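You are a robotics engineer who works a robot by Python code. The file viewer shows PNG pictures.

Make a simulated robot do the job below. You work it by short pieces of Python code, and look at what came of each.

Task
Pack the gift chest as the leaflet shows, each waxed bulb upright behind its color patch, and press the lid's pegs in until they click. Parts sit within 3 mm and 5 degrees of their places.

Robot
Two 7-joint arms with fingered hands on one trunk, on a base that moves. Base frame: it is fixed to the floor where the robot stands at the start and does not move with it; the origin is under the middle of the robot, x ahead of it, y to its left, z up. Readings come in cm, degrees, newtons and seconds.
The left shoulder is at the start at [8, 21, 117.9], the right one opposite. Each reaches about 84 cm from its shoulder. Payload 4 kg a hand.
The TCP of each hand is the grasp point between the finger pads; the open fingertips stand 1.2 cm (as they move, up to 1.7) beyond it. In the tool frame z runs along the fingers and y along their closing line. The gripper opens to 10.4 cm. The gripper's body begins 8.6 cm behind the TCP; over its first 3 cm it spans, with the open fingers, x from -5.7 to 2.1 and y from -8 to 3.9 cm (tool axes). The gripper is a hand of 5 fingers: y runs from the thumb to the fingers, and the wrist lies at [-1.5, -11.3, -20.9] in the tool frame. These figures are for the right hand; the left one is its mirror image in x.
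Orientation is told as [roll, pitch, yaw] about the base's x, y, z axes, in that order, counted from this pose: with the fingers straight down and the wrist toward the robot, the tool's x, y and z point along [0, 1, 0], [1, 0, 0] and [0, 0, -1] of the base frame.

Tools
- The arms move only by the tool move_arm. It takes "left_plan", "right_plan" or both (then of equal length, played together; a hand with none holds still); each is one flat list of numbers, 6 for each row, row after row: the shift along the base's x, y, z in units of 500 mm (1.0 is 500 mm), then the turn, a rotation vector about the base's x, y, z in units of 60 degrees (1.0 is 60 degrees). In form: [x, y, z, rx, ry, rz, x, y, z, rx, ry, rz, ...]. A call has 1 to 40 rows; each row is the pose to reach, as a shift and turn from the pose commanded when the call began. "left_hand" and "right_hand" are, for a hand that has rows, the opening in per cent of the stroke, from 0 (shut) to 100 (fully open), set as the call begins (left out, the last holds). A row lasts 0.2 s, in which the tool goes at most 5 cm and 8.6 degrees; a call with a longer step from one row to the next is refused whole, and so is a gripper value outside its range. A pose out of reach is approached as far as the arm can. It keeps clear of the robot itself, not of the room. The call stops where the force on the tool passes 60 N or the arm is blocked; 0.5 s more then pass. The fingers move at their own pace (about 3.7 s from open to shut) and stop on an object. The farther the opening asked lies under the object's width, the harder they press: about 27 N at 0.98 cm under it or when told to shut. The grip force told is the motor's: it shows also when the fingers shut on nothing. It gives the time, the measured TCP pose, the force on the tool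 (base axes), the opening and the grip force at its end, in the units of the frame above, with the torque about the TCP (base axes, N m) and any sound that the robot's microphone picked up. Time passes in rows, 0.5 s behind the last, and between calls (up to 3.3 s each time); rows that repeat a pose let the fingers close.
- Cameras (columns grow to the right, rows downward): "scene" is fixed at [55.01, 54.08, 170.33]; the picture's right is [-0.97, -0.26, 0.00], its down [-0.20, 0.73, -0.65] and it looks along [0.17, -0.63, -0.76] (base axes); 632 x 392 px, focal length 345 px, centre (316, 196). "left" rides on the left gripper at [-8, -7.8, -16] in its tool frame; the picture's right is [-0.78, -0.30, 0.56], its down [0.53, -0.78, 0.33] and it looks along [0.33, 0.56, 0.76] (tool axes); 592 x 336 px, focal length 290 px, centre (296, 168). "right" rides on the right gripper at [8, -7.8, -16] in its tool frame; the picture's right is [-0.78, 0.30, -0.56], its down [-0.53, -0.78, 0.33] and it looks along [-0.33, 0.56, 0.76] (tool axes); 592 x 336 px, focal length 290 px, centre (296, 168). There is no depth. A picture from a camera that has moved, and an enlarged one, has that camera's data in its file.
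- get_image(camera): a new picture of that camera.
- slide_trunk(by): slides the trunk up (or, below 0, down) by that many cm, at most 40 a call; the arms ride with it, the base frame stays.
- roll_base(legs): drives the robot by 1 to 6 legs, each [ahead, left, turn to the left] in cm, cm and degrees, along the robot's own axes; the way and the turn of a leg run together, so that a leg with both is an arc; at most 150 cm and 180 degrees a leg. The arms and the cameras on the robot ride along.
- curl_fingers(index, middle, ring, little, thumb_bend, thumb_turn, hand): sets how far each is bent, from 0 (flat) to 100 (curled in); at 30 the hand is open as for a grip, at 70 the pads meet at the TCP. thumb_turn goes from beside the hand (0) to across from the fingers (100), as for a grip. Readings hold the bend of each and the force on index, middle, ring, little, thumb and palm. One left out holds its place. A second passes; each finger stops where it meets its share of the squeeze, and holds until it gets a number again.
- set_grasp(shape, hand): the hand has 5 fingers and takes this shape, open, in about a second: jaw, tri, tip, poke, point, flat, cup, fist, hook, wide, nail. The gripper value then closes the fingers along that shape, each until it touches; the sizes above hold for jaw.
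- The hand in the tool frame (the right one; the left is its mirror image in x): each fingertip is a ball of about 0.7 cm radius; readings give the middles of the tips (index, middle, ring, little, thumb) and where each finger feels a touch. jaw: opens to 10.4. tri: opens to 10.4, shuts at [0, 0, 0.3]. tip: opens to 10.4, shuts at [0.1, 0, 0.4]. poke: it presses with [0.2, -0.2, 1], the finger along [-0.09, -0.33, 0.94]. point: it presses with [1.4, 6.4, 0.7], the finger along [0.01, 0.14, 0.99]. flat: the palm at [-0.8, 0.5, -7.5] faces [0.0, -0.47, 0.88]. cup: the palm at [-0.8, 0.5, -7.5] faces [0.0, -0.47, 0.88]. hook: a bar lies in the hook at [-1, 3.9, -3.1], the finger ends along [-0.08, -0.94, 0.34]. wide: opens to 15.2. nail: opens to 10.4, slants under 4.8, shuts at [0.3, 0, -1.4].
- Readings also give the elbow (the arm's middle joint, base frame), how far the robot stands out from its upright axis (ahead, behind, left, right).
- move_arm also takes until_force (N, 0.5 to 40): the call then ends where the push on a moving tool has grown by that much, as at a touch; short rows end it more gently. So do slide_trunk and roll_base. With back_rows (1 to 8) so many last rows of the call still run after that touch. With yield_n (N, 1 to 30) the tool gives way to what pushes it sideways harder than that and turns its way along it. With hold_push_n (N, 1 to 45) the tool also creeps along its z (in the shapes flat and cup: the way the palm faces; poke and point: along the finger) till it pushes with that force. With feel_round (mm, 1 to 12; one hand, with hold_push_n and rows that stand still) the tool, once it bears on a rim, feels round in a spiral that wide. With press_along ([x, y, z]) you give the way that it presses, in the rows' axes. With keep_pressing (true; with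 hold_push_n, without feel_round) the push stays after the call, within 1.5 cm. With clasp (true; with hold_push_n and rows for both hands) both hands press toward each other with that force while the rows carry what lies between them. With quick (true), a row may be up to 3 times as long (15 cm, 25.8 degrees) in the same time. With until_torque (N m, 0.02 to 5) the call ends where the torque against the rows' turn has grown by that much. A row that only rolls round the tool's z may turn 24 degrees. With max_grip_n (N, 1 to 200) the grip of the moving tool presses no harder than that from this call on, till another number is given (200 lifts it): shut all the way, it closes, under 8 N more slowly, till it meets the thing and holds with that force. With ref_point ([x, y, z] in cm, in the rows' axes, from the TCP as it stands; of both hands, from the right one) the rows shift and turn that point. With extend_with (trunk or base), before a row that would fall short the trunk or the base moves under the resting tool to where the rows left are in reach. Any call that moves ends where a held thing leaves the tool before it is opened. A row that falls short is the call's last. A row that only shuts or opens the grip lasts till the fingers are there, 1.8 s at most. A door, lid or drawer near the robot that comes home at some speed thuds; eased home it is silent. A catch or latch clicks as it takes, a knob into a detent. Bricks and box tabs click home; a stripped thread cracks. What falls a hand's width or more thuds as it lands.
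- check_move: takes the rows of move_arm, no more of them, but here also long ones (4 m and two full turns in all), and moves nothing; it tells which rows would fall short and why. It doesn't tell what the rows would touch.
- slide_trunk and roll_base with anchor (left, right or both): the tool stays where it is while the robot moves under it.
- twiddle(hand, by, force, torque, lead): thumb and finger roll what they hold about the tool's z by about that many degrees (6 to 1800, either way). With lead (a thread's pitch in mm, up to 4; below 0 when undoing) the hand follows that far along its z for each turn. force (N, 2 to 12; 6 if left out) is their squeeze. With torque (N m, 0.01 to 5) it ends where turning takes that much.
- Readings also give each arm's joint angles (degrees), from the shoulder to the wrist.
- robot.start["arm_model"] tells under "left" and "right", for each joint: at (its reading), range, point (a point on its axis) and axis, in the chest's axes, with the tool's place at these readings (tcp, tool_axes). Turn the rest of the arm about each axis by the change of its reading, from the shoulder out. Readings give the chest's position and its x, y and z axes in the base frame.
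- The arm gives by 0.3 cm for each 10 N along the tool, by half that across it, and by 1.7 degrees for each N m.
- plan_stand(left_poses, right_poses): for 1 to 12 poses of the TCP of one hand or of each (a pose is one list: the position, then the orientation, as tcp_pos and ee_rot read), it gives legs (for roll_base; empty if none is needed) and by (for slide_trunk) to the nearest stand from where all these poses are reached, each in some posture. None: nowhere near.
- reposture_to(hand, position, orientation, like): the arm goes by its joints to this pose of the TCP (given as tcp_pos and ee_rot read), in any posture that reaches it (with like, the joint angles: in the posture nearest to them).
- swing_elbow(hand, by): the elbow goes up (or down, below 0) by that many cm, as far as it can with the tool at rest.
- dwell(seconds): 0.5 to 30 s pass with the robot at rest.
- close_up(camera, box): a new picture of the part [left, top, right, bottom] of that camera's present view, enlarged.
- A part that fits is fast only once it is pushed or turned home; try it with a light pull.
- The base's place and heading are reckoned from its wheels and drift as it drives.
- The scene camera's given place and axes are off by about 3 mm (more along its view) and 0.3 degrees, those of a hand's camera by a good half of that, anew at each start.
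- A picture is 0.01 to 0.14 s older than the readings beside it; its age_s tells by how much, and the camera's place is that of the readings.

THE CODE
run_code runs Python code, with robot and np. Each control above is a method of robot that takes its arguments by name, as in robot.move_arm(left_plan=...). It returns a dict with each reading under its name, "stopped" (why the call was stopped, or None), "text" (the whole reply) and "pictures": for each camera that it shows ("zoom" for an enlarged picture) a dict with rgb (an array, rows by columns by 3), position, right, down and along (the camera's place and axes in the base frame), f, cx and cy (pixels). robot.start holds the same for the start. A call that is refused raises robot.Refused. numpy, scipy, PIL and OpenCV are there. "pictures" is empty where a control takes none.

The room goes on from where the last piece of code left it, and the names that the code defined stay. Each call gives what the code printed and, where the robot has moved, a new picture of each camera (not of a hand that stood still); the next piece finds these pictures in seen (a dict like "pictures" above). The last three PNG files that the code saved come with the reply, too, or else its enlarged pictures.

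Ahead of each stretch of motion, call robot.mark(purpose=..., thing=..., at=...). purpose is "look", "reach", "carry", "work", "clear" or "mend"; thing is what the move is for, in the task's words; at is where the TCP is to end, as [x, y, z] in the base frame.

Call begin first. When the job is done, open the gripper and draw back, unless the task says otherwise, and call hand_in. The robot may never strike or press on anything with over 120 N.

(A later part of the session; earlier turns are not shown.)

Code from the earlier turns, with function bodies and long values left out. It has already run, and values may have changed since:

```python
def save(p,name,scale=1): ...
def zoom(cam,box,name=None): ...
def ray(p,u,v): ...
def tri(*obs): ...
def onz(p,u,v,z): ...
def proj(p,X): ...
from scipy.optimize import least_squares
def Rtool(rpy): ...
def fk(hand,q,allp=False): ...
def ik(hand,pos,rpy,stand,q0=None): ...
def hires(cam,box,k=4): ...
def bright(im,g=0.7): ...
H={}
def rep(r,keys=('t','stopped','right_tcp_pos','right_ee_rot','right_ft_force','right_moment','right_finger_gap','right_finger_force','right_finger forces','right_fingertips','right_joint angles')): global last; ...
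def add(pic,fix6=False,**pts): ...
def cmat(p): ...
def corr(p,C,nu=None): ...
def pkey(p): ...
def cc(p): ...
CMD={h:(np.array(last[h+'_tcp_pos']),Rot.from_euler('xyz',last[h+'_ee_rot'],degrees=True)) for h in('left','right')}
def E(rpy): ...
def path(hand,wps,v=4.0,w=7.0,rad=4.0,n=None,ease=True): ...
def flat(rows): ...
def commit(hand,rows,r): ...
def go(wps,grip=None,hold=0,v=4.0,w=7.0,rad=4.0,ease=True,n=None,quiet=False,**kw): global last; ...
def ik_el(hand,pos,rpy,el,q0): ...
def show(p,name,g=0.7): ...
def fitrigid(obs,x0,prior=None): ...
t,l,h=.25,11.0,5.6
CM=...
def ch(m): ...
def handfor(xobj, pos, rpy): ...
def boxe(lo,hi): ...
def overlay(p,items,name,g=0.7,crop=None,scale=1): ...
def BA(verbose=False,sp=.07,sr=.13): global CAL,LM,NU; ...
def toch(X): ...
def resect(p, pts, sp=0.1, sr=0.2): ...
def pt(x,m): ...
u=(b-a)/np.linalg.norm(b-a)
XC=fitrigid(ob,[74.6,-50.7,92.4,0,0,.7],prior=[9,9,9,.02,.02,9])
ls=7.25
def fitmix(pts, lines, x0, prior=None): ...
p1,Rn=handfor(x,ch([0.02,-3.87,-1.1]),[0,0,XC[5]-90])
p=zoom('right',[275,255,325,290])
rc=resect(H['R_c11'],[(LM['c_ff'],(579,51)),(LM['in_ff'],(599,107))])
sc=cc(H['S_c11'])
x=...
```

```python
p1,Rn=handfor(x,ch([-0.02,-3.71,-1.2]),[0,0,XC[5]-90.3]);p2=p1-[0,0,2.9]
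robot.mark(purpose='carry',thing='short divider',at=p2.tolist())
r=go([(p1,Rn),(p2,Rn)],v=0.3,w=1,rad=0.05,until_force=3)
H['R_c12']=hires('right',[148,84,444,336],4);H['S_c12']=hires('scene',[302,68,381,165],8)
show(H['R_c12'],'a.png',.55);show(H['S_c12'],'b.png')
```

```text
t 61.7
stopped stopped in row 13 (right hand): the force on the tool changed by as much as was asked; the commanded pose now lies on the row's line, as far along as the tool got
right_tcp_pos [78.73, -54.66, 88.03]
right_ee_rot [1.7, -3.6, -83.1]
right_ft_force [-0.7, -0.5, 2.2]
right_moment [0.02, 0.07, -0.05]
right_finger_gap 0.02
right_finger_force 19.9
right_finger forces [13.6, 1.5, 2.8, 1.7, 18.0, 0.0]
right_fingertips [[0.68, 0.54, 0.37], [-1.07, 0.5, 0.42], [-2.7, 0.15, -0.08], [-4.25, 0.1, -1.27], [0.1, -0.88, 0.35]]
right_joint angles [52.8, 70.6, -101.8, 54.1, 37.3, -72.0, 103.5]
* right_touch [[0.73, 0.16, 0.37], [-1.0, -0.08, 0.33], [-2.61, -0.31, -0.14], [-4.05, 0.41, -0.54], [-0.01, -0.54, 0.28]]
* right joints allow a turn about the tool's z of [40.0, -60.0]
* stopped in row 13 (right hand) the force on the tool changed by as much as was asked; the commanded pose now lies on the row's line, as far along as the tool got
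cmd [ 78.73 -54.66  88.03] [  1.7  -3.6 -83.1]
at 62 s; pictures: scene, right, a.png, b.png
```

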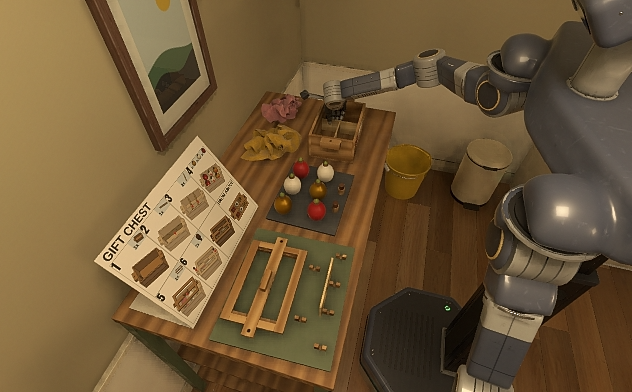

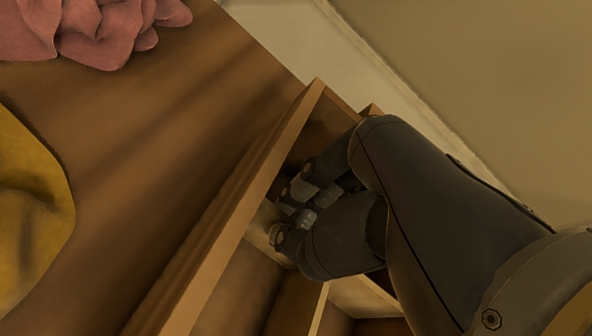

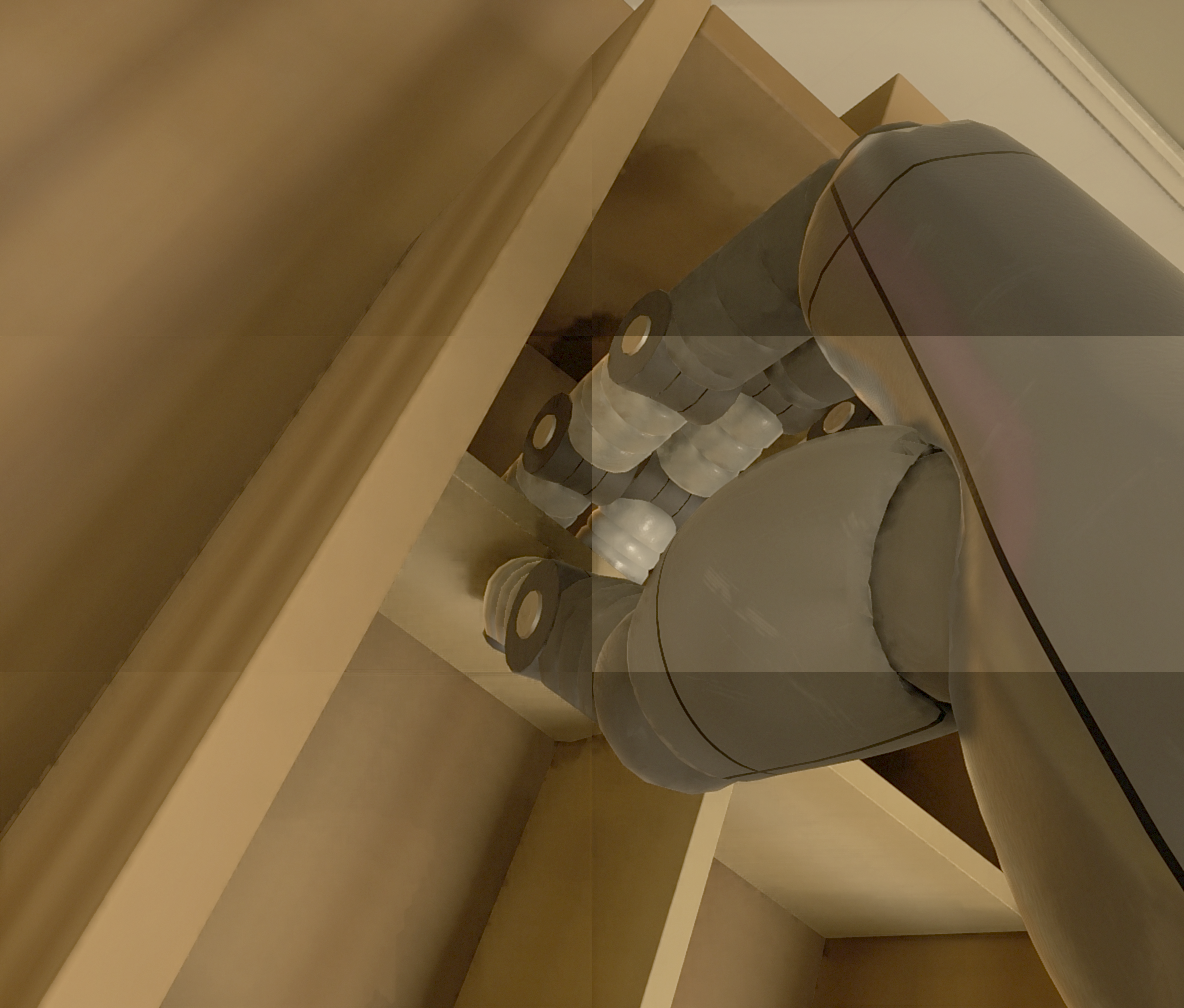

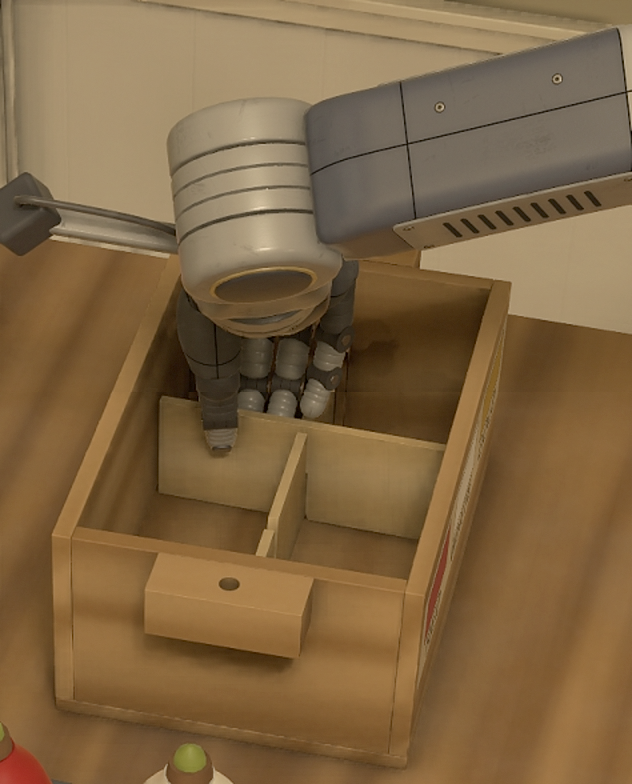

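```python
p,Rn=CMD['right']
robot.mark(purpose='clear',thing='short divider',at=(p+[0,0,10]).tolist())
r=go([],grip=22,quiet=True);print(r['right_finger_gap'],r['stopped'])
s1=np.array([63.22,12.91,88.45]);g=s1+u*4.15+[0.1,0,-0.68]
robot.mark(purpose='reach',thing='short divider',at=g.tolist())
CMD['right']=(p+[0,0,-0.1],Rn)
r=go([(p+[0,0,11],Rn),(g+[0,0,9],[0,-3.5,8]),(g+[0,0,2.2],[0,-3.5,8])],rad=5)
H['R_d13']=hires('right',[148,84,444,336],4);H['S_c13']=hires('scene',[302,68,381,165],8)
show(H['R_d13'],'a.png');show(H['S_c13'],'b.png')
```

```text
2.23 None
t 69.0
stopped None
right_tcp_pos [63.43, 17.25, 90.04]
right_ee_rot [0.2, -3.2, 8.0]
right_ft_force [0.0, -0.5, 0.4]
right_moment [0.01, -0.03, 0.0]
right_finger_gap 2.2
right_finger_force 0.2
right_finger forces [0.1, 0.0, 0.0, 0.1, 0.1, 0.0]
right_fingertips [[0.56, 1.79, 0.41], [-1.11, 1.77, 0.47], [-2.72, 1.94, 0.0], [-4.24, 2.08, -1.17], [-0.01, -1.92, 0.17]]
right_joint angles [-21.4, 68.6, -100.3, 75.1, 30.2, -80.3, 101.9]
* right joints allow a turn about the tool's z of [80.0, -70.0]
cmd [63.22 17.06 89.97] [-0.  -3.5  8. ]
at 69 s; pictures: scene, right, a.png, b.png
```

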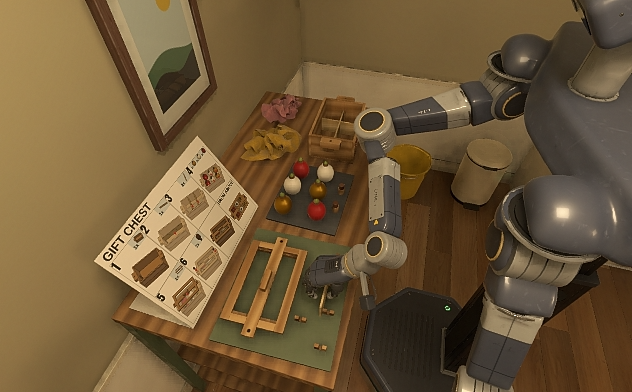

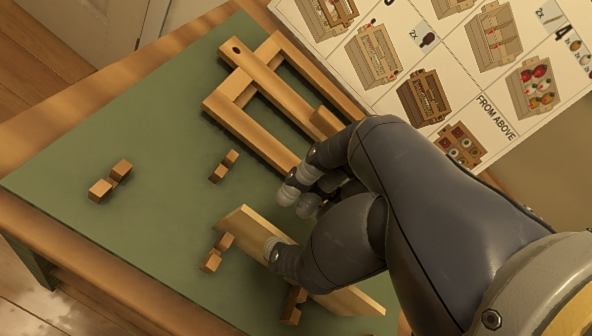

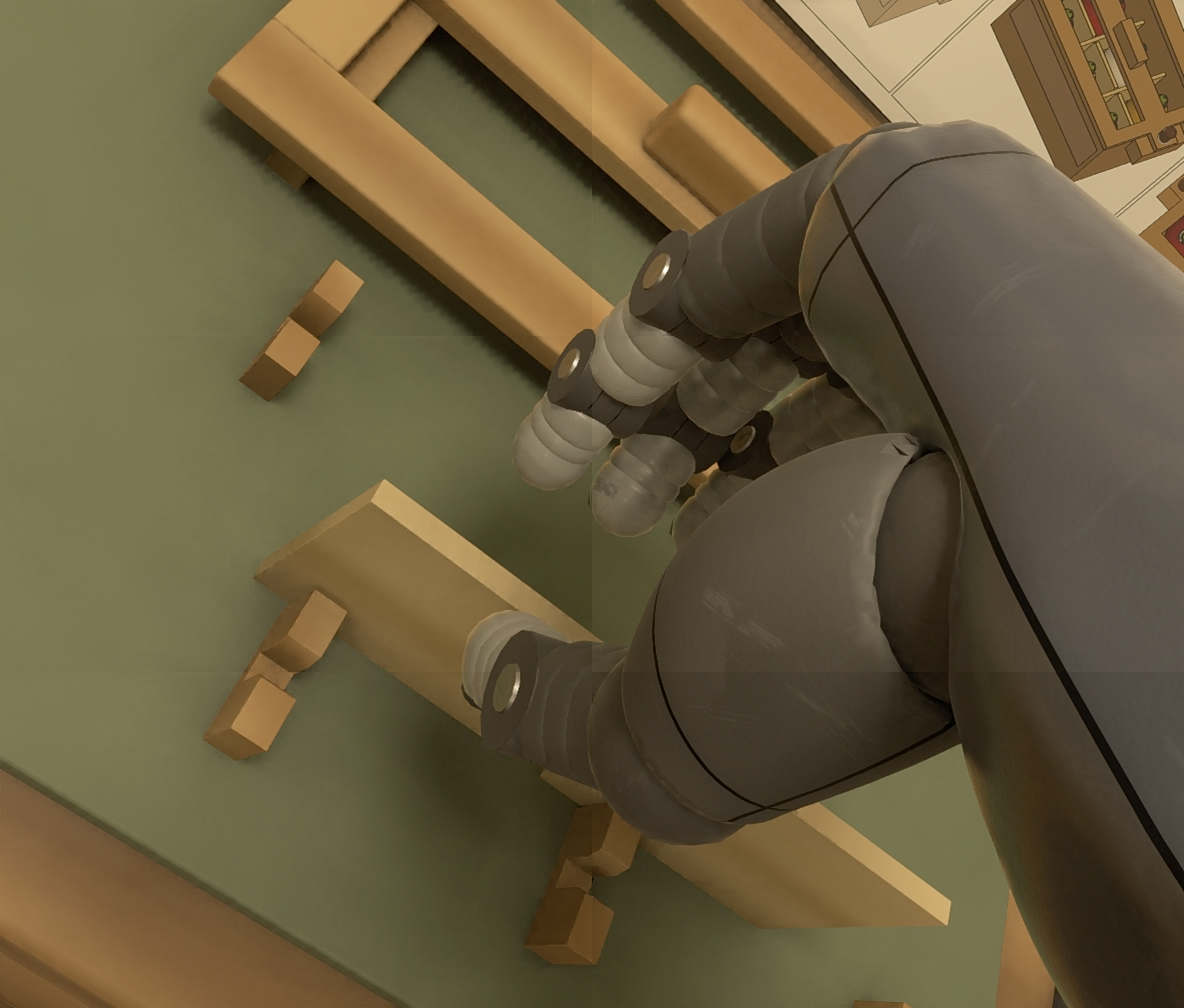

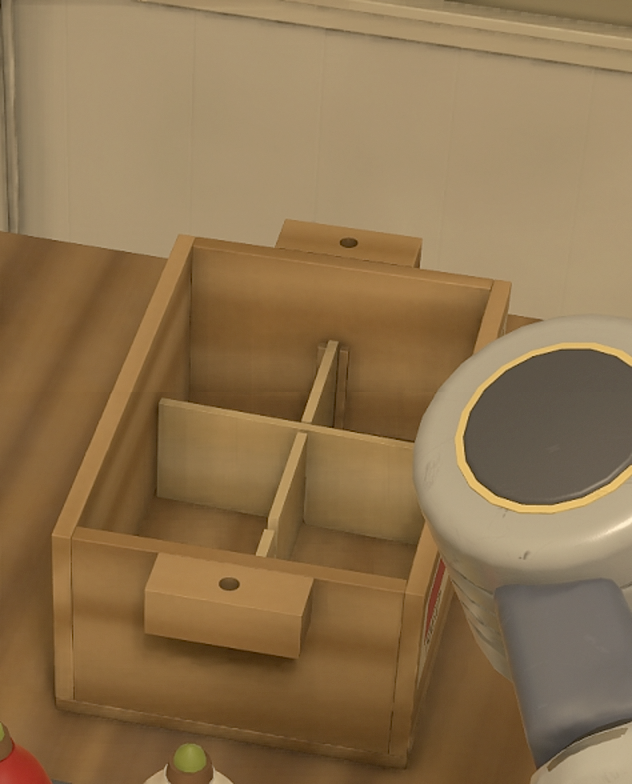

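```python
rc=cc(H['R_d13']);a=(onz(rc,385,480,88.45)+onz(rc,372,503,88.45))/2;b=(onz(rc,952,903,88.45)+onz(rc,948,926,88.45))/2;print(a,b)
CMD['right']=(np.array(r['right_tcp_pos']),E([0.1,-3.3,8]))
g=(a+b)/2+u*4.15+[0.1,0,-0.4];print(g)
r=go([(g,[0,-3.5,8])],v=2,quiet=True);print(r['stopped'],r['right_tcp_pos'],r['right_finger forces'])
r=go([],grip=0,max_grip_n=20)
H['R_g14']=hires('right',[148,84,444,336],4);show(H['R_g14'],'a.png')
```

```text
[63.16  20.085 88.45 ] [63.485  5.57  88.45 ]
[63.32548388 16.97636585 88.05      ]
None [63.05, 16.7, 88.09] [0.0, 0.0, 0.0, 0.0, 0.0, 0.0]
t 71.9
stopped None
right_tcp_pos [63.09, 16.71, 88.1]
right_ee_rot [0.3, -3.3, 7.9]
right_ft_force [1.5, -0.9, -0.5]
right_moment [0.01, -0.07, -0.04]
right_finger_gap 0.04
right_finger_force 20.5
right_finger forces [14.8, 2.7, 3.1, 0.0, 19.3, 0.0]
right_fingertips [[1.24, 0.41, 0.32], [-1.01, 0.38, 0.29], [-2.64, 0.19, -0.05], [-4.29, 0.35, -1.13], [0.28, -1.1, 0.31]]
right_joint angles [-21.5, 66.8, -102.5, 73.9, 28.7, -78.5, 104.0]
* left_mean force [-0.02, 0.09, 0.14]
* right_mean force [0.46, 0.12, -0.04]
* right_touch [[1.25, 0.03, 0.36], [-0.99, -0.2, 0.34], [-2.7, -0.26, 0.08], None, [0.26, -0.63, 0.17]]
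* right joints allow a turn about the tool's z of [80.0, -70.0]
cmd [63.33 16.98 88.05] [-0.  -3.5  8. ]
at 72 s; pictures: scene, right, a.png
```

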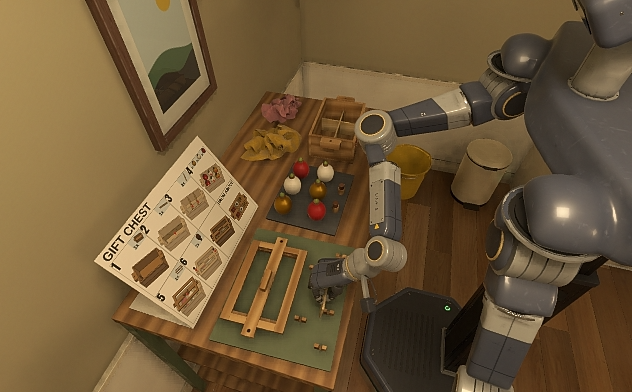

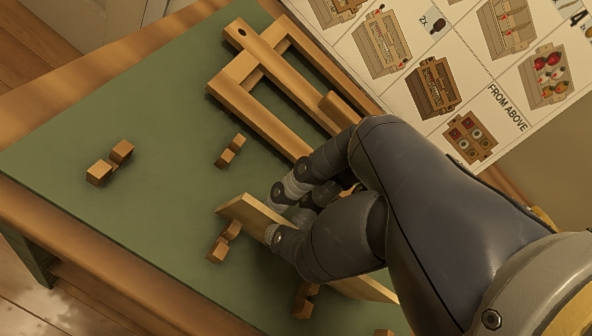

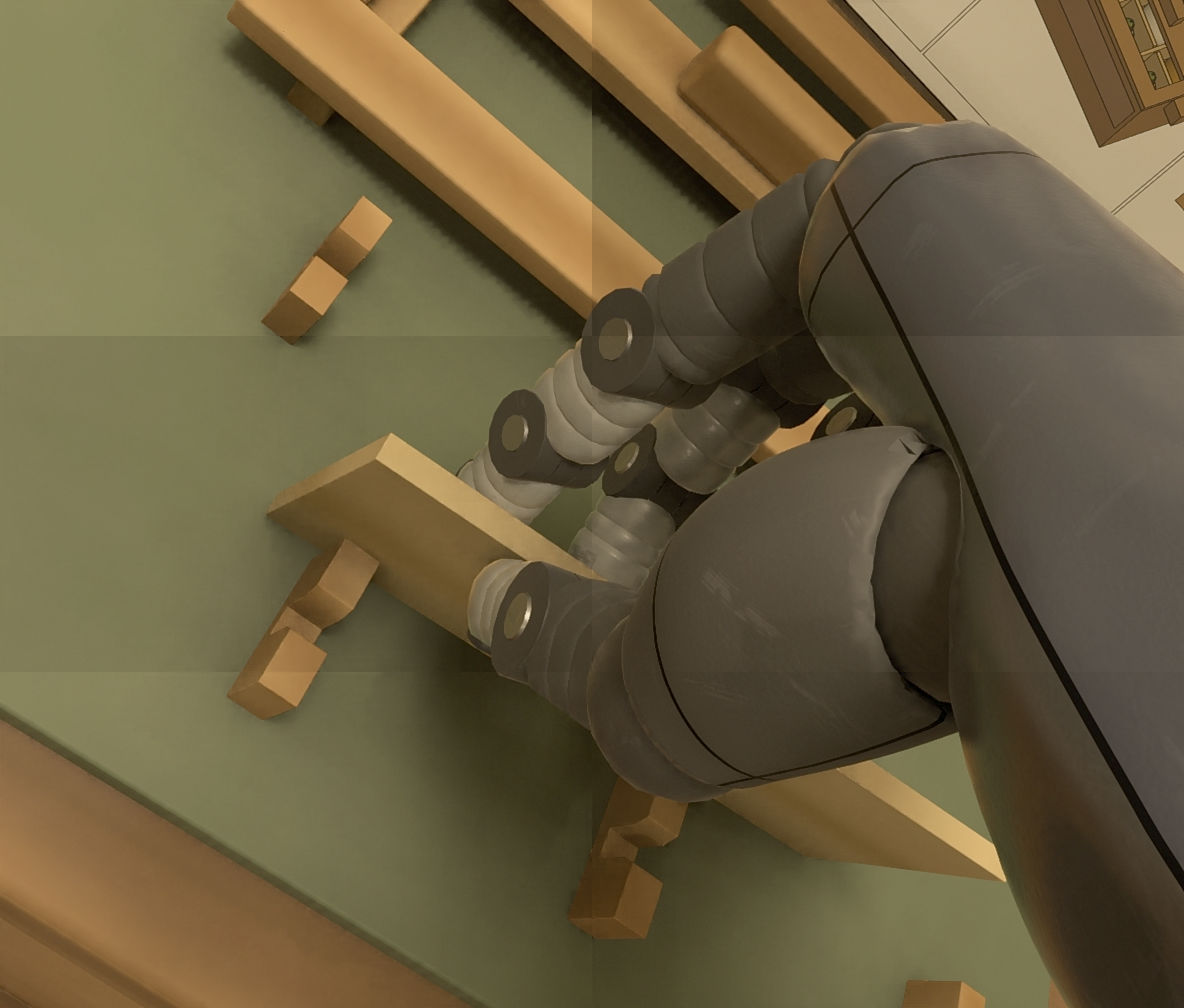

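```python
CMD['right']=(np.array([63.15,16.8,88.05]),E([0.2,-3.3,7.9]));p=CMD['right'][0]
tg=ch([3.95,3.85,0])
robot.mark(purpose='carry',thing='short divider',at=[tg[0],tg[1],88])
r=go([(p+[0,0,13.5],[0,-3,8]),([tg[0],tg[1],101.5],[0,-2,-83]),([tg[0],tg[1],98.5],[0,-2,-83])],rad=5,v=3.2,w=5)
H['R_c15']=hires('right',[148,84,444,336],4);H['S_c15']=hires('scene',[302,68,381,165],8)
show(H['R_c15'],'a.png',.55);show(H['S_c15'],'b.png')
```

```text
t 78.4
stopped None
right_tcp_pos [78.45, -46.8, 98.36]
right_ee_rot [-0.2, -2.4, -82.9]
right_ft_force [-0.1, 0.4, 0.4]
right_moment [-0.02, -0.05, -0.01]
right_finger_gap 0.09
right_finger_force 19.4
right_finger forces [14.0, 2.9, 2.5, 0.1, 19.5, 0.1]
right_fingertips [[0.62, 0.49, 0.36], [-1.15, 0.42, 0.28], [-2.77, 0.43, -0.03], [-4.29, 0.35, -1.13], [-0.04, -0.9, 0.23]]
right_joint angles [51.2, 80.5, -96.0, 71.2, 44.8, -92.0, 106.1]
* right_touch [[0.69, 0.06, 0.48], [-0.96, -0.01, 0.19], [-2.71, -0.12, -0.11], None, [0.03, -0.49, 0.18]]
* right joints allow a turn about the tool's z of [70.0, -170.0]
cmd [ 78.51 -46.83  98.5 ] [  0.  -2. -83.]
at 78 s; pictures: scene, right, a.png, b.png
```

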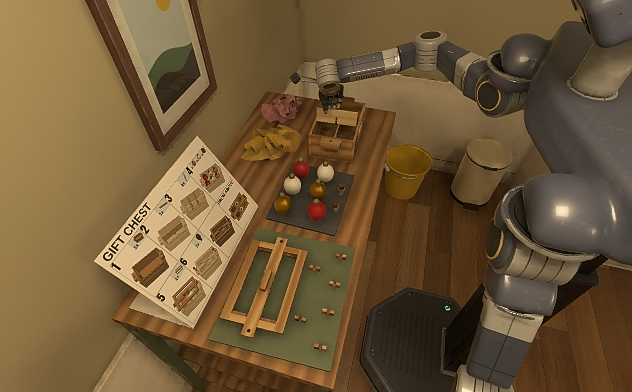

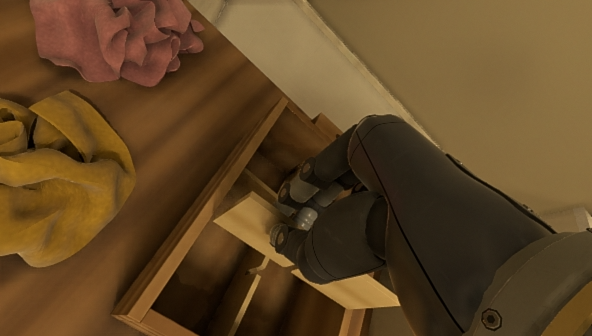

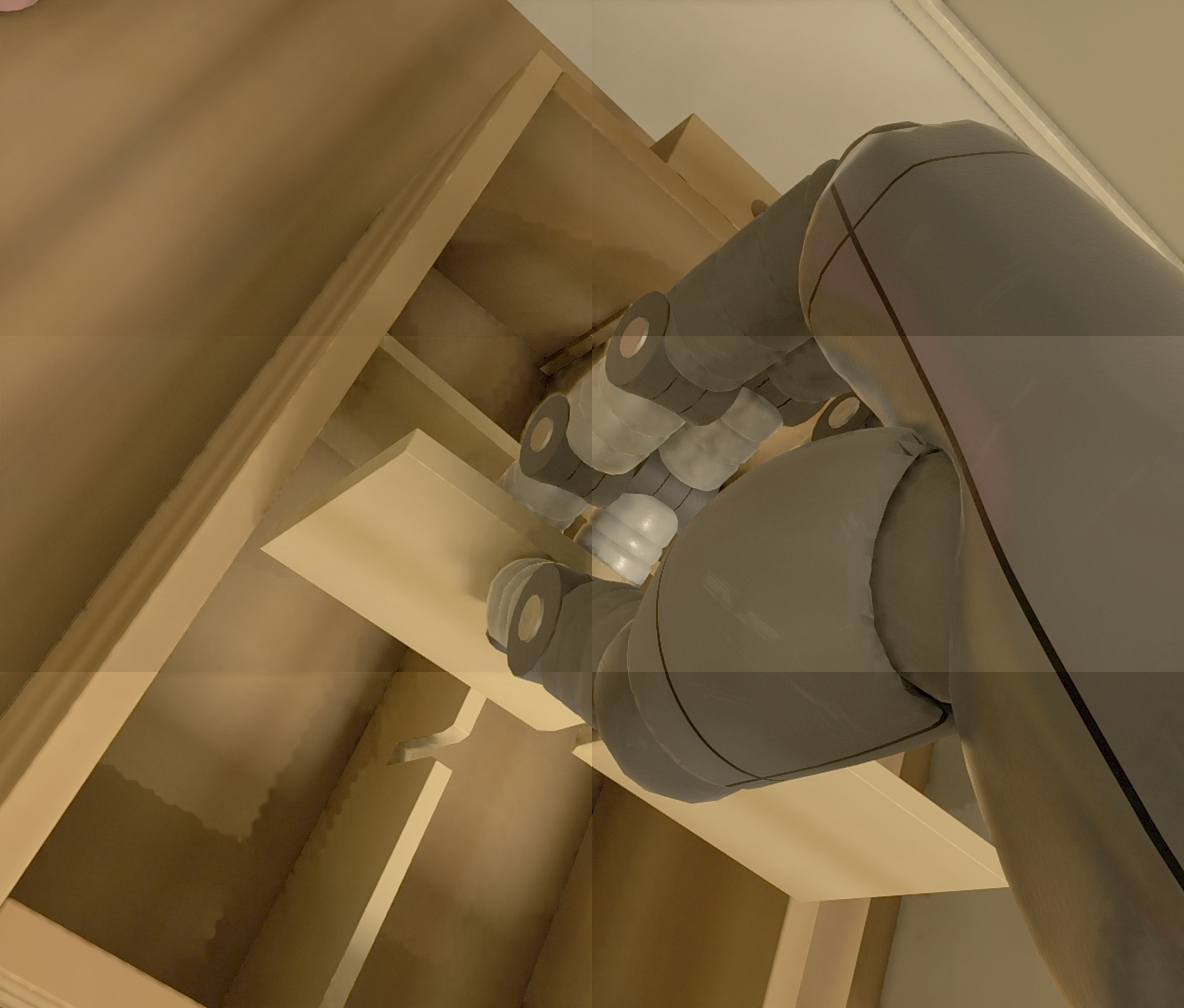

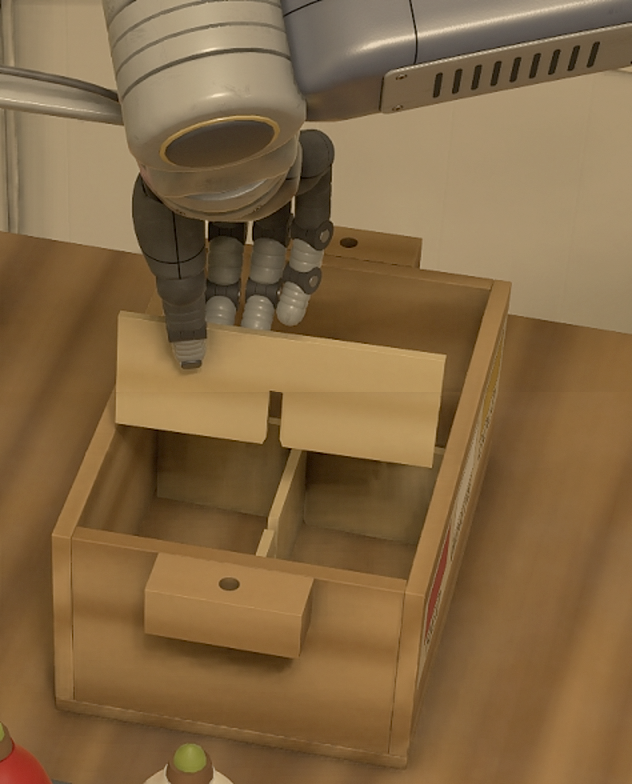

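```python
rc=resect(H['R_c15'],[(LM['c_ff'],(540,50)),(LM['in_ff'],(553,86)),(LM['in_nf'],(11,897))]);sc=cc(H['S_c15'])
x=fitmix([(rc,(-t,-ls,-h),(800,902)),(rc,(t,ls,0),(418,428)),(rc,(-t,ls,0),(405,450)),(rc,(-t,ls,-h),(261,549)),(sc,(t,ls,0),(120,311)),(sc,(-t,ls,-h),(116,423)),(sc,(t,-ls,0),(446,355)),(sc,(-t,-ls,-h),(432,467))],
 [(rc,(t,ls,0),(t,-ls,0),(996,848)),(rc,(-t,-ls,0),(-t,-ls,-h),(1008,887))],[74.7,-47,99,0,0,-89])
print(toch(x[:3]),toch(pt(x,(0,ls,-h))),toch(pt(x,(0,0,-h))),toch(pt(x,(0,-ls,-h))))
print('slot',[toch(onz(rc,*uv,88.3)) for uv in[(437,760),(452,771),(453,722),(469,733)]])
```

```text
resect [ 0.03  0.11  0.07  0.01 -0.04  0.04] [[0.3, -1.6], [-0.0, 1.0], [-0.2, 0.5]]
fit [ 74.63 -46.91  98.71   0.19   2.99 -87.54] [-0.6, 0.4, -0.0, -0.9, -0.1, 1.4, 1.2, 0.0, 0.9, -0.6, 0.5, 0.6, -1.4, -1.6, -1.5, 0.2, -0.3, -0.5]
[0.07 3.82 6.3 ] [7.33 4.32 0.73] [0.08 4.11 0.71] [-7.17  3.9   0.68]
slot [array([ 0.23,  4.38, -4.11]), array([-0.24,  4.4 , -4.11]), array([ 0.27,  3.41, -4.11]), array([-0.23,  3.41, -4.11])]
at 78 s; pictures: none, as the robot has not moved
```

```python
p1,Rn=handfor(x,ch([0.03,3.9,6.0]),[0,0,XC[5]-90]);p2=p1-[0,0,6.9]
r=go([(p1,Rn),(p2,Rn)],v=0.5,w=1,rad=0.1,until_force=3)
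H['R_c16']=hires('right',[148,84,444,336],4);H['S_c16']=hires('scene',[302,68,381,165],8)
show(H['R_c16'],'a.png',.55);show(H['S_c16'],'b.png')
```

```text
t 82.9
stopped None
right_tcp_pos [78.44, -46.96, 91.3]
right_ee_rot [-0.4, -5.2, -84.8]
right_ft_force [0.8, -0.4, -0.1]
right_moment [0.01, -0.03, 0.01]
right_finger_gap 0.0
right_finger_force 20.2
right_finger forces [12.7, 2.6, 2.0, 0.0, 17.3, 0.0]
right_fingertips [[0.62, 0.49, 0.36], [-1.07, 0.53, 0.33], [-2.71, 0.48, 0.09], [-4.29, 0.35, -1.13], [-0.01, -0.99, 0.19]]
right_joint angles [47.8, 72.8, -100.8, 64.6, 38.2, -87.3, 111.8]
* right_touch [[0.66, 0.01, 0.48], [-1.03, -0.09, 0.25], [-2.76, -0.04, -0.05], None, [0.02, -0.46, 0.36]]
* right joints allow a turn about the tool's z of [60.0, -80.0]
cmd [ 78.47 -46.87  91.29] [ -0.42  -4.96 -84.65]
at 83 s; pictures: scene, right, a.png, b.png
```

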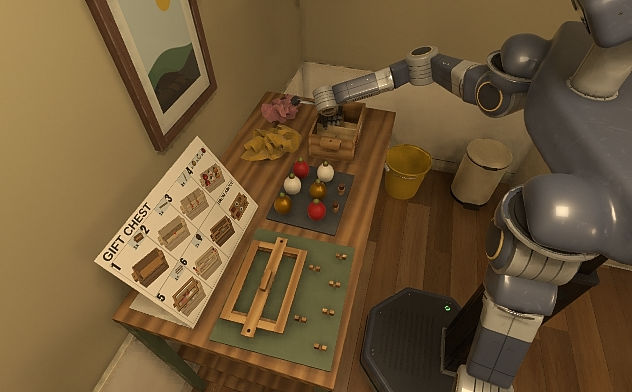

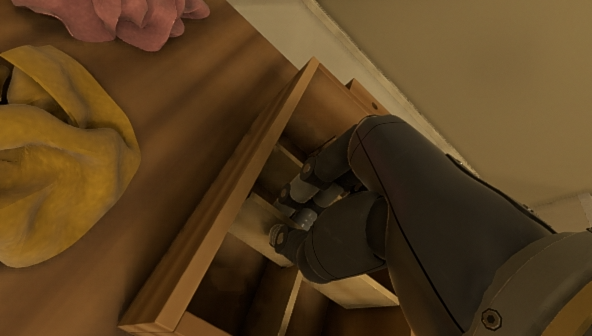

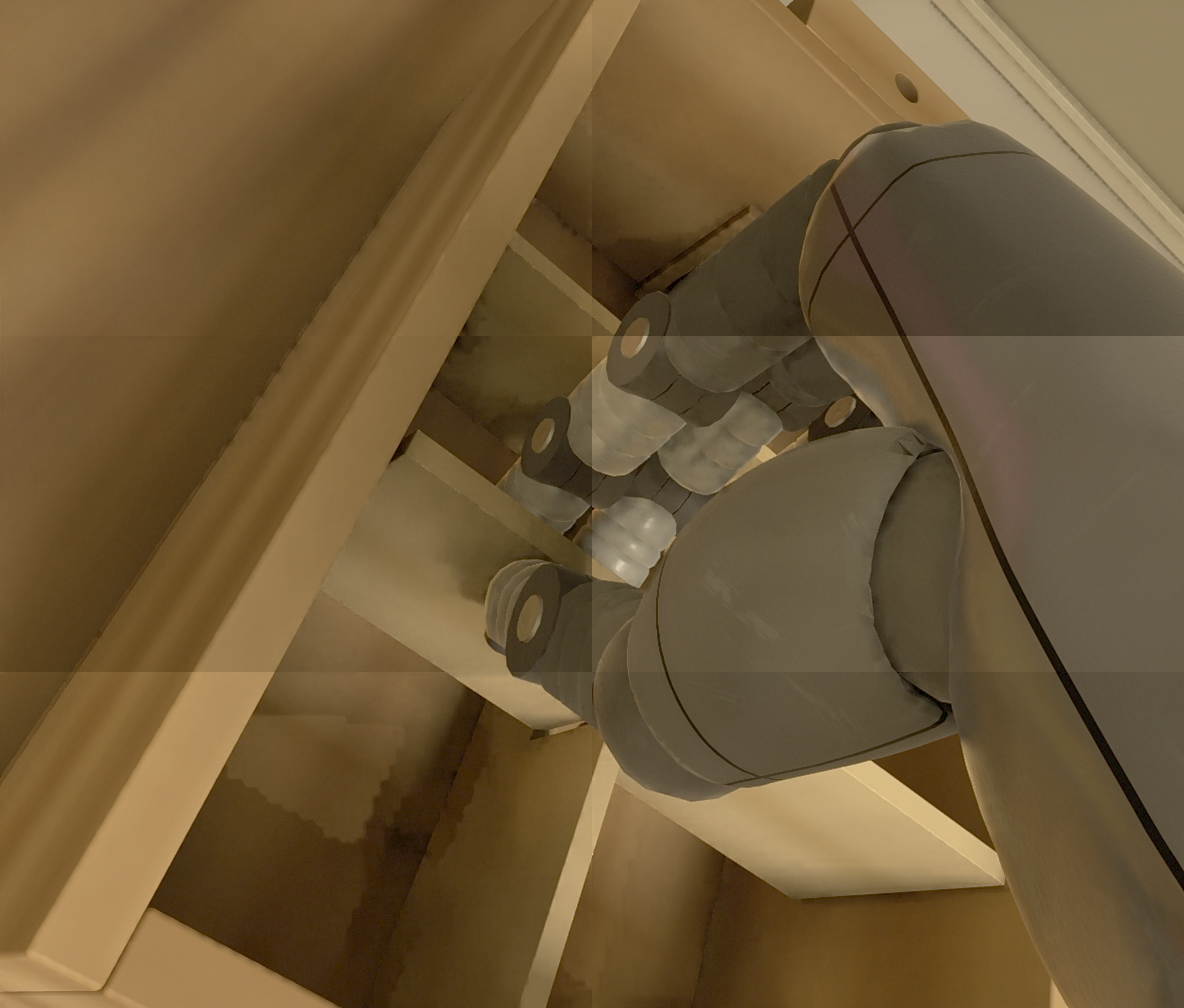

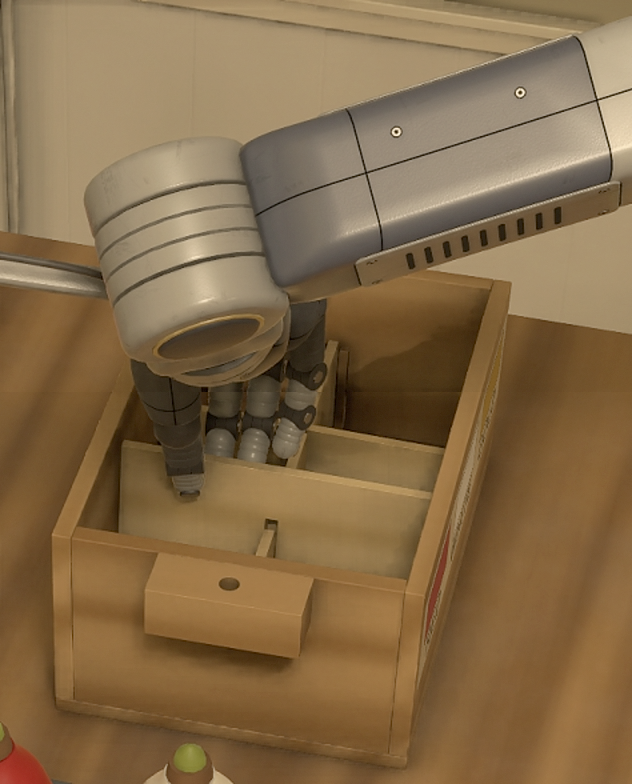

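```python
rc=resect(H['R_c16'],[(ch(CM['hole2']),(906.5,88)),(LM['in_nf'],(151,907))]);sc=cc(H['S_c16'])
x=fitmix([(rc,(-t,-ls,-h),(793,898)),(rc,(t,ls,0),(418,430)),(rc,(-t,ls,0),(405,453)),(sc,(t,ls,0),(124,440))],
 [(rc,(t,ls,0),(t,-ls,0),(997,852)),(rc,(-t,-ls,0),(-t,-ls,-h),(1003,884)),(rc,(-t,ls,-h),(-t,-ls,-h),(323,590)),(sc,(t,ls,0),(t,-ls,0),(432,493))],[74.7,-47,91.5,0,0,-89])
nt=toch(pt(x,(0,0,-2.75)));print(toch(x[:3]),nt,toch(pt(x,(0,0,-h))))
if abs(nt[1]-3.9)<0.35 and abs(x[5]-XC[5]+90)<3:
    p1,Rn=handfor(x,ch([toch(x[:3])[0],3.9,toch(x[:3])[2]-0.15]),[x[3],x[4]/2,XC[5]-90]);p2=p1.copy();p2[2]=CMD['right'][0][2]-(toch(x[:3])[2]+4.08)
    r=go([(p1,Rn),(p2,Rn)],v=0.35,w=1,rad=0.05,until_force=3)
    H['S_c17']=hires('scene',[302,68,381,165],8);show(H['S_c17'],'b.png')
```

```text
resect [-0.06  0.07  0.03 -0.    0.08 -0.07] [[0.3, -0.0], [-0.0, 0.2]]
fit [ 74.46 -46.83  91.49   0.85  -0.02 -89.02] [-0.5, -0.0, -0.0, -0.8, -0.0, 0.7, 0.8, 0.4, -0.1, 0.3, 0.0, 1.5]
[-0.1   3.9  -0.93] [-0.06  3.9  -3.68] [-0.02  3.9  -6.52]
t 85.6
stopped None
right_tcp_pos [78.4, -46.84, 88.26]
right_ee_rot [-0.5, -5.2, -84.8]
right_ft_force [-0.2, 1.1, 0.1]
right_moment [-0.03, 0.0, 0.04]
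right_finger_gap 0.1
right_finger_force 20.5
right_finger forces [13.4, 2.9, 1.9, 0.0, 17.9, 0.0]
right_fingertips [[0.62, 0.49, 0.36], [-1.08, 0.5, 0.3], [-2.71, 0.48, 0.09], [-4.29, 0.35, -1.13], [0.11, -0.93, 0.15]]
right_joint angles [46.0, 70.2, -102.8, 60.6, 37.2, -84.0, 113.3]
* right_touch [[0.69, 0.1, 0.45], [-1.12, 0.01, 0.19], [-2.7, -0.08, 0.02], None, [0.0, -0.55, 0.2]]
* right joints allow a turn about the tool's z of [50.0, -80.0]
cmd [ 78.47 -46.89  88.14] [ -0.42  -4.96 -84.85]
at 86 s; pictures: scene, right, b.png
```

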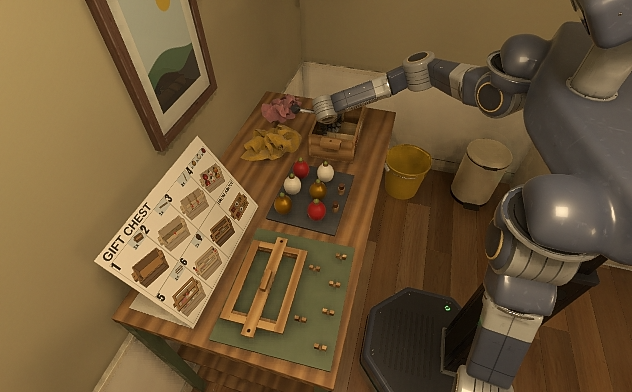

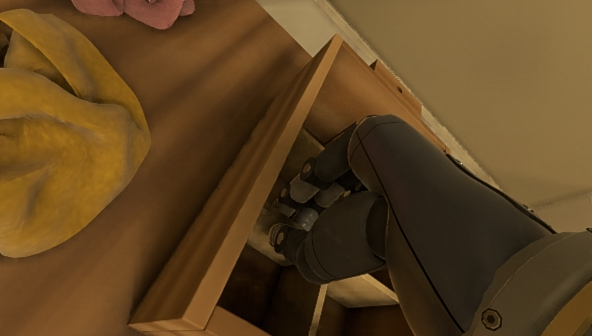

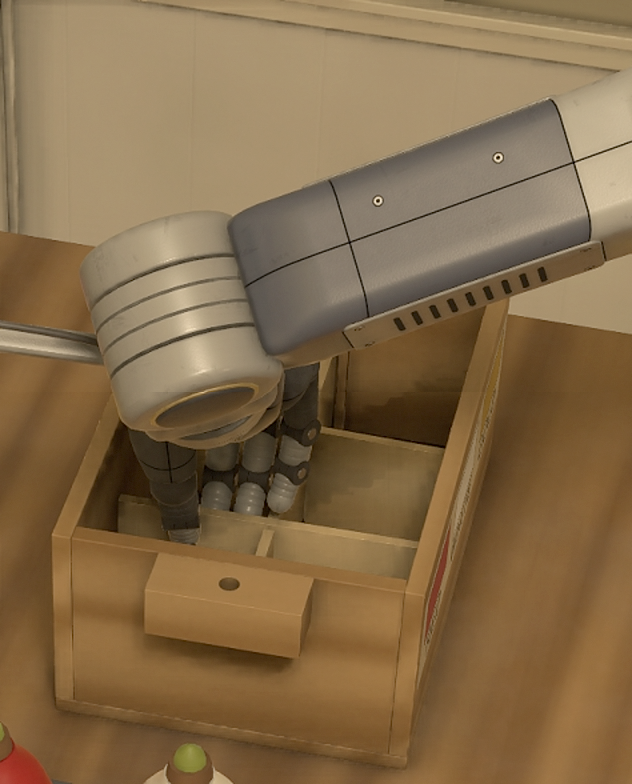

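```python
BN=['red1','red2','white1','white2','gold1','gold2']
for n in BN+['peg1','peg2','m_ff','m_nr']:print(n,np.round(LM[n],2))
def circ(rad,z,n=36):
    a=np.linspace(0,2*np.pi,n+1);P=[(rad*np.cos(k),rad*np.sin(k),z) for k in a];return list(zip(P[:-1],P[1:]))
BE=circ(.9,-1.05)+circ(1.05,-1.9)+circ(2.85,-5.6)
PE=circ(.9,-0.1)+circ(1.1,-1.8)+circ(1.1,-4.05)
it=[(np.r_[LM[n],0,0,0],BE,(0,255,255)) for n in BN]+[(np.r_[LM[n],0,0,0],PE,(0,255,255)) for n in('peg1','peg2')]
overlay(cc(H['R_bulbs0']),it,'a.png');overlay(cc(H['S_bulbs0']),it,'b.png',crop=(30,0,640,540),scale=2)
```

```text
red1 [ 72.6  -11.41  91.03]
red2 [ 82.58 -27.62  91.12]
white1 [ 73.89 -28.27  91.09]
white2 [ 83.22 -19.83  91.07]
gold1 [ 74.21 -19.48  91.04]
gold2 [ 83.43 -11.03  91.13]
peg1 [ 67.37 -15.3   86.53]
peg2 [ 67.07 -23.27  86.59]
m_ff [ 87.19 -33.4   82.68]
m_nr [65.23 -5.8  82.36]
at 86 s; pictures: a.png, b.png
```

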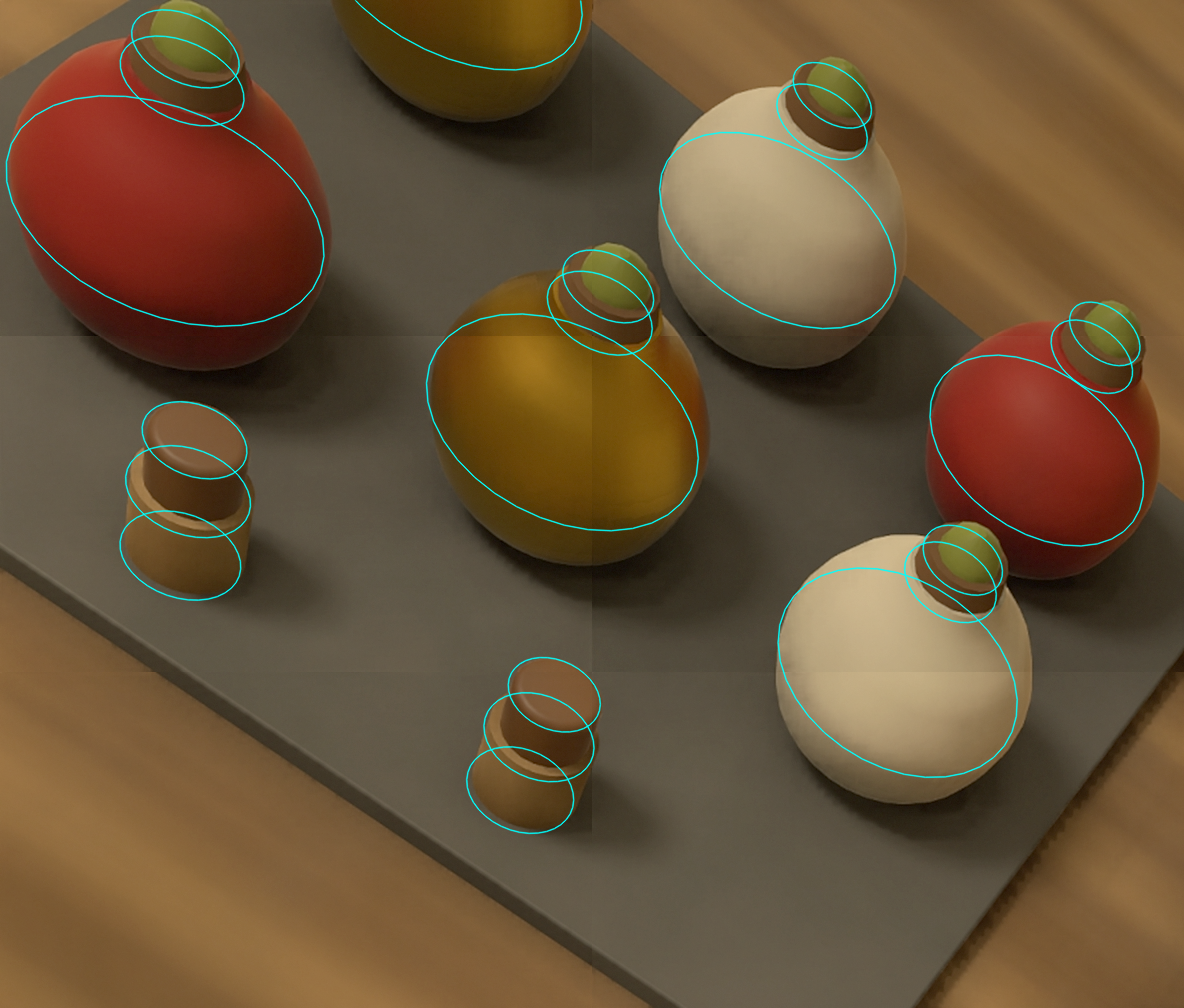

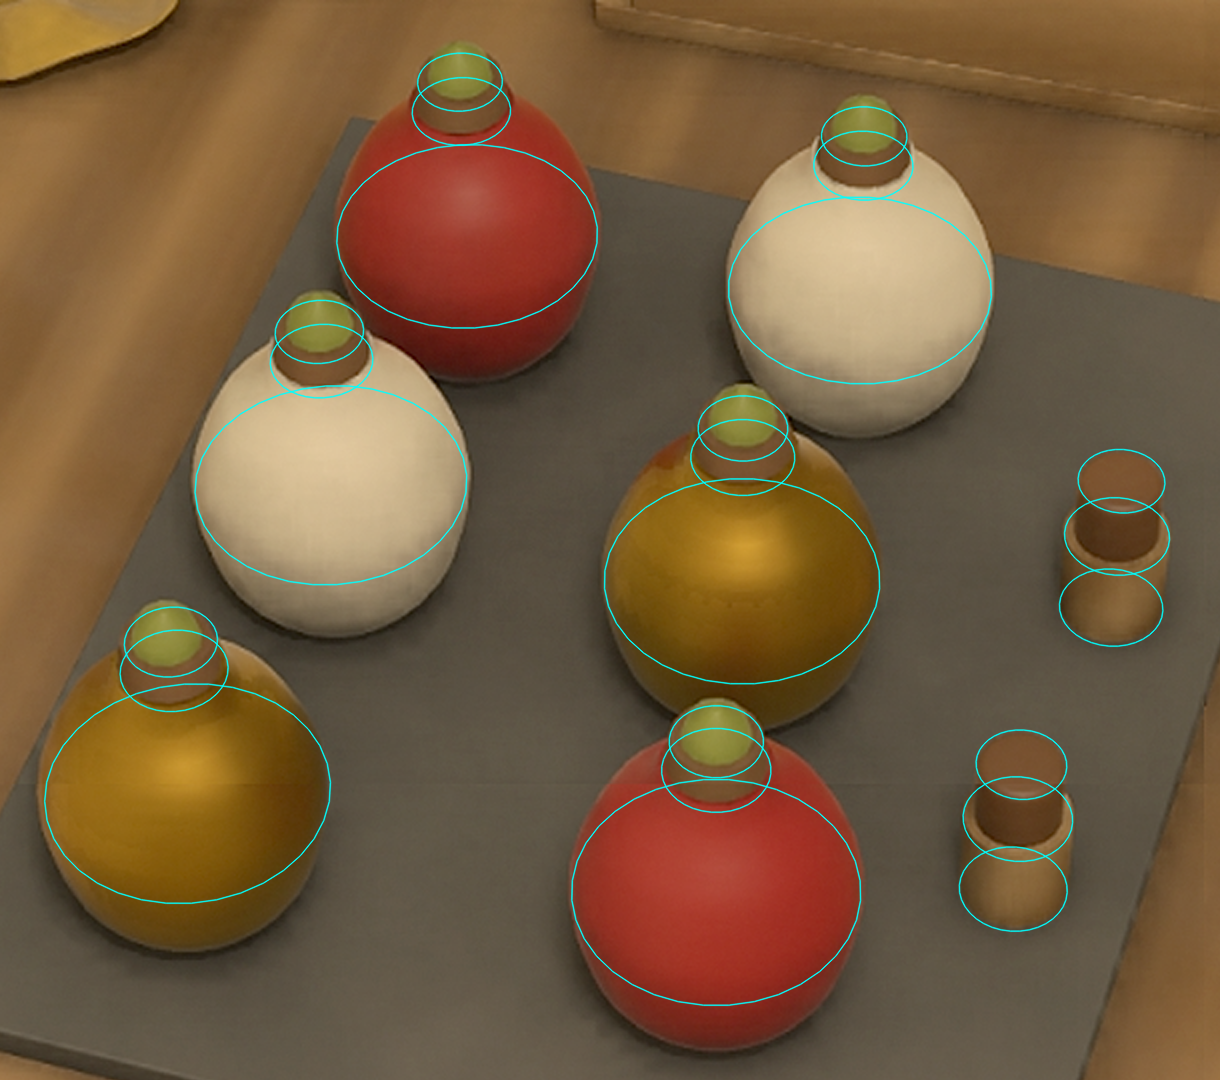

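```python
p,Rn=CMD['right']
robot.mark(purpose='clear',thing='short divider',at=(p+[0,0,10]).tolist())
r=go([],grip=22,quiet=True);print(r['right_finger_gap'],r['stopped'])
r=go([(p+[0,0,10],Rn)],quiet=True);print(r['stopped'])
b=LM['red2']
robot.mark(purpose='reach',thing='red waxed bulb',at=(b+[0,0,-0.8]).tolist())
r=robot.set_grasp(shape='tip',hand='right');print(r['right_fingertips'],r['right_bend'])
r=go([(b+[0,0,7],[0,0,-49]),(b+[0,0,3],[0,0,-49])],grip=30,v=2.2,w=4,rad=3)
H['R_b18']=hires('right',[148,84,444,336],4);H['S_b18']=hires('scene',[262,88,420,186],8)
show(H['R_b18'],'a.png',.6);show(H['S_b18'],'b.png')
```

```text
2.5 None
None
[[-0.05, 5.44, 0.27], [-0.92, -0.47, -4.35], [-2.44, -0.68, -5.21], [-3.57, -0.87, -5.66], [-0.01, -5.87, 0.17]] [32.0, 91.0, 93.0, 93.0, 35.0, 98.0]
t 92.5
stopped None
right_tcp_pos [82.67, -27.66, 94.13]
right_ee_rot [-0.1, -0.2, -49.1]
right_ft_force [-1.1, 0.2, 0.3]
right_moment [0.0, 0.01, 0.01]
right_finger_gap 3.04
right_finger_force 0.1
right_finger forces [0.0, 0.0, 0.0, 0.1, 0.0, 0.0]
right_fingertips [[0.04, 2.21, 0.33], [-0.88, -0.39, -4.72], [-2.54, -0.7, -5.51], [-3.59, -0.79, -6.19], [0.04, -2.25, 0.27]]
right_joint angles [36.1, 75.8, -99.5, 77.4, 40.3, -81.8, 99.5]
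* right joints allow a turn about the tool's z of [80.0, -70.0]
cmd [ 82.58 -27.62  94.12] [  0.   0. -49.]
at 92 s; pictures: scene, right, a.png, b.png
```

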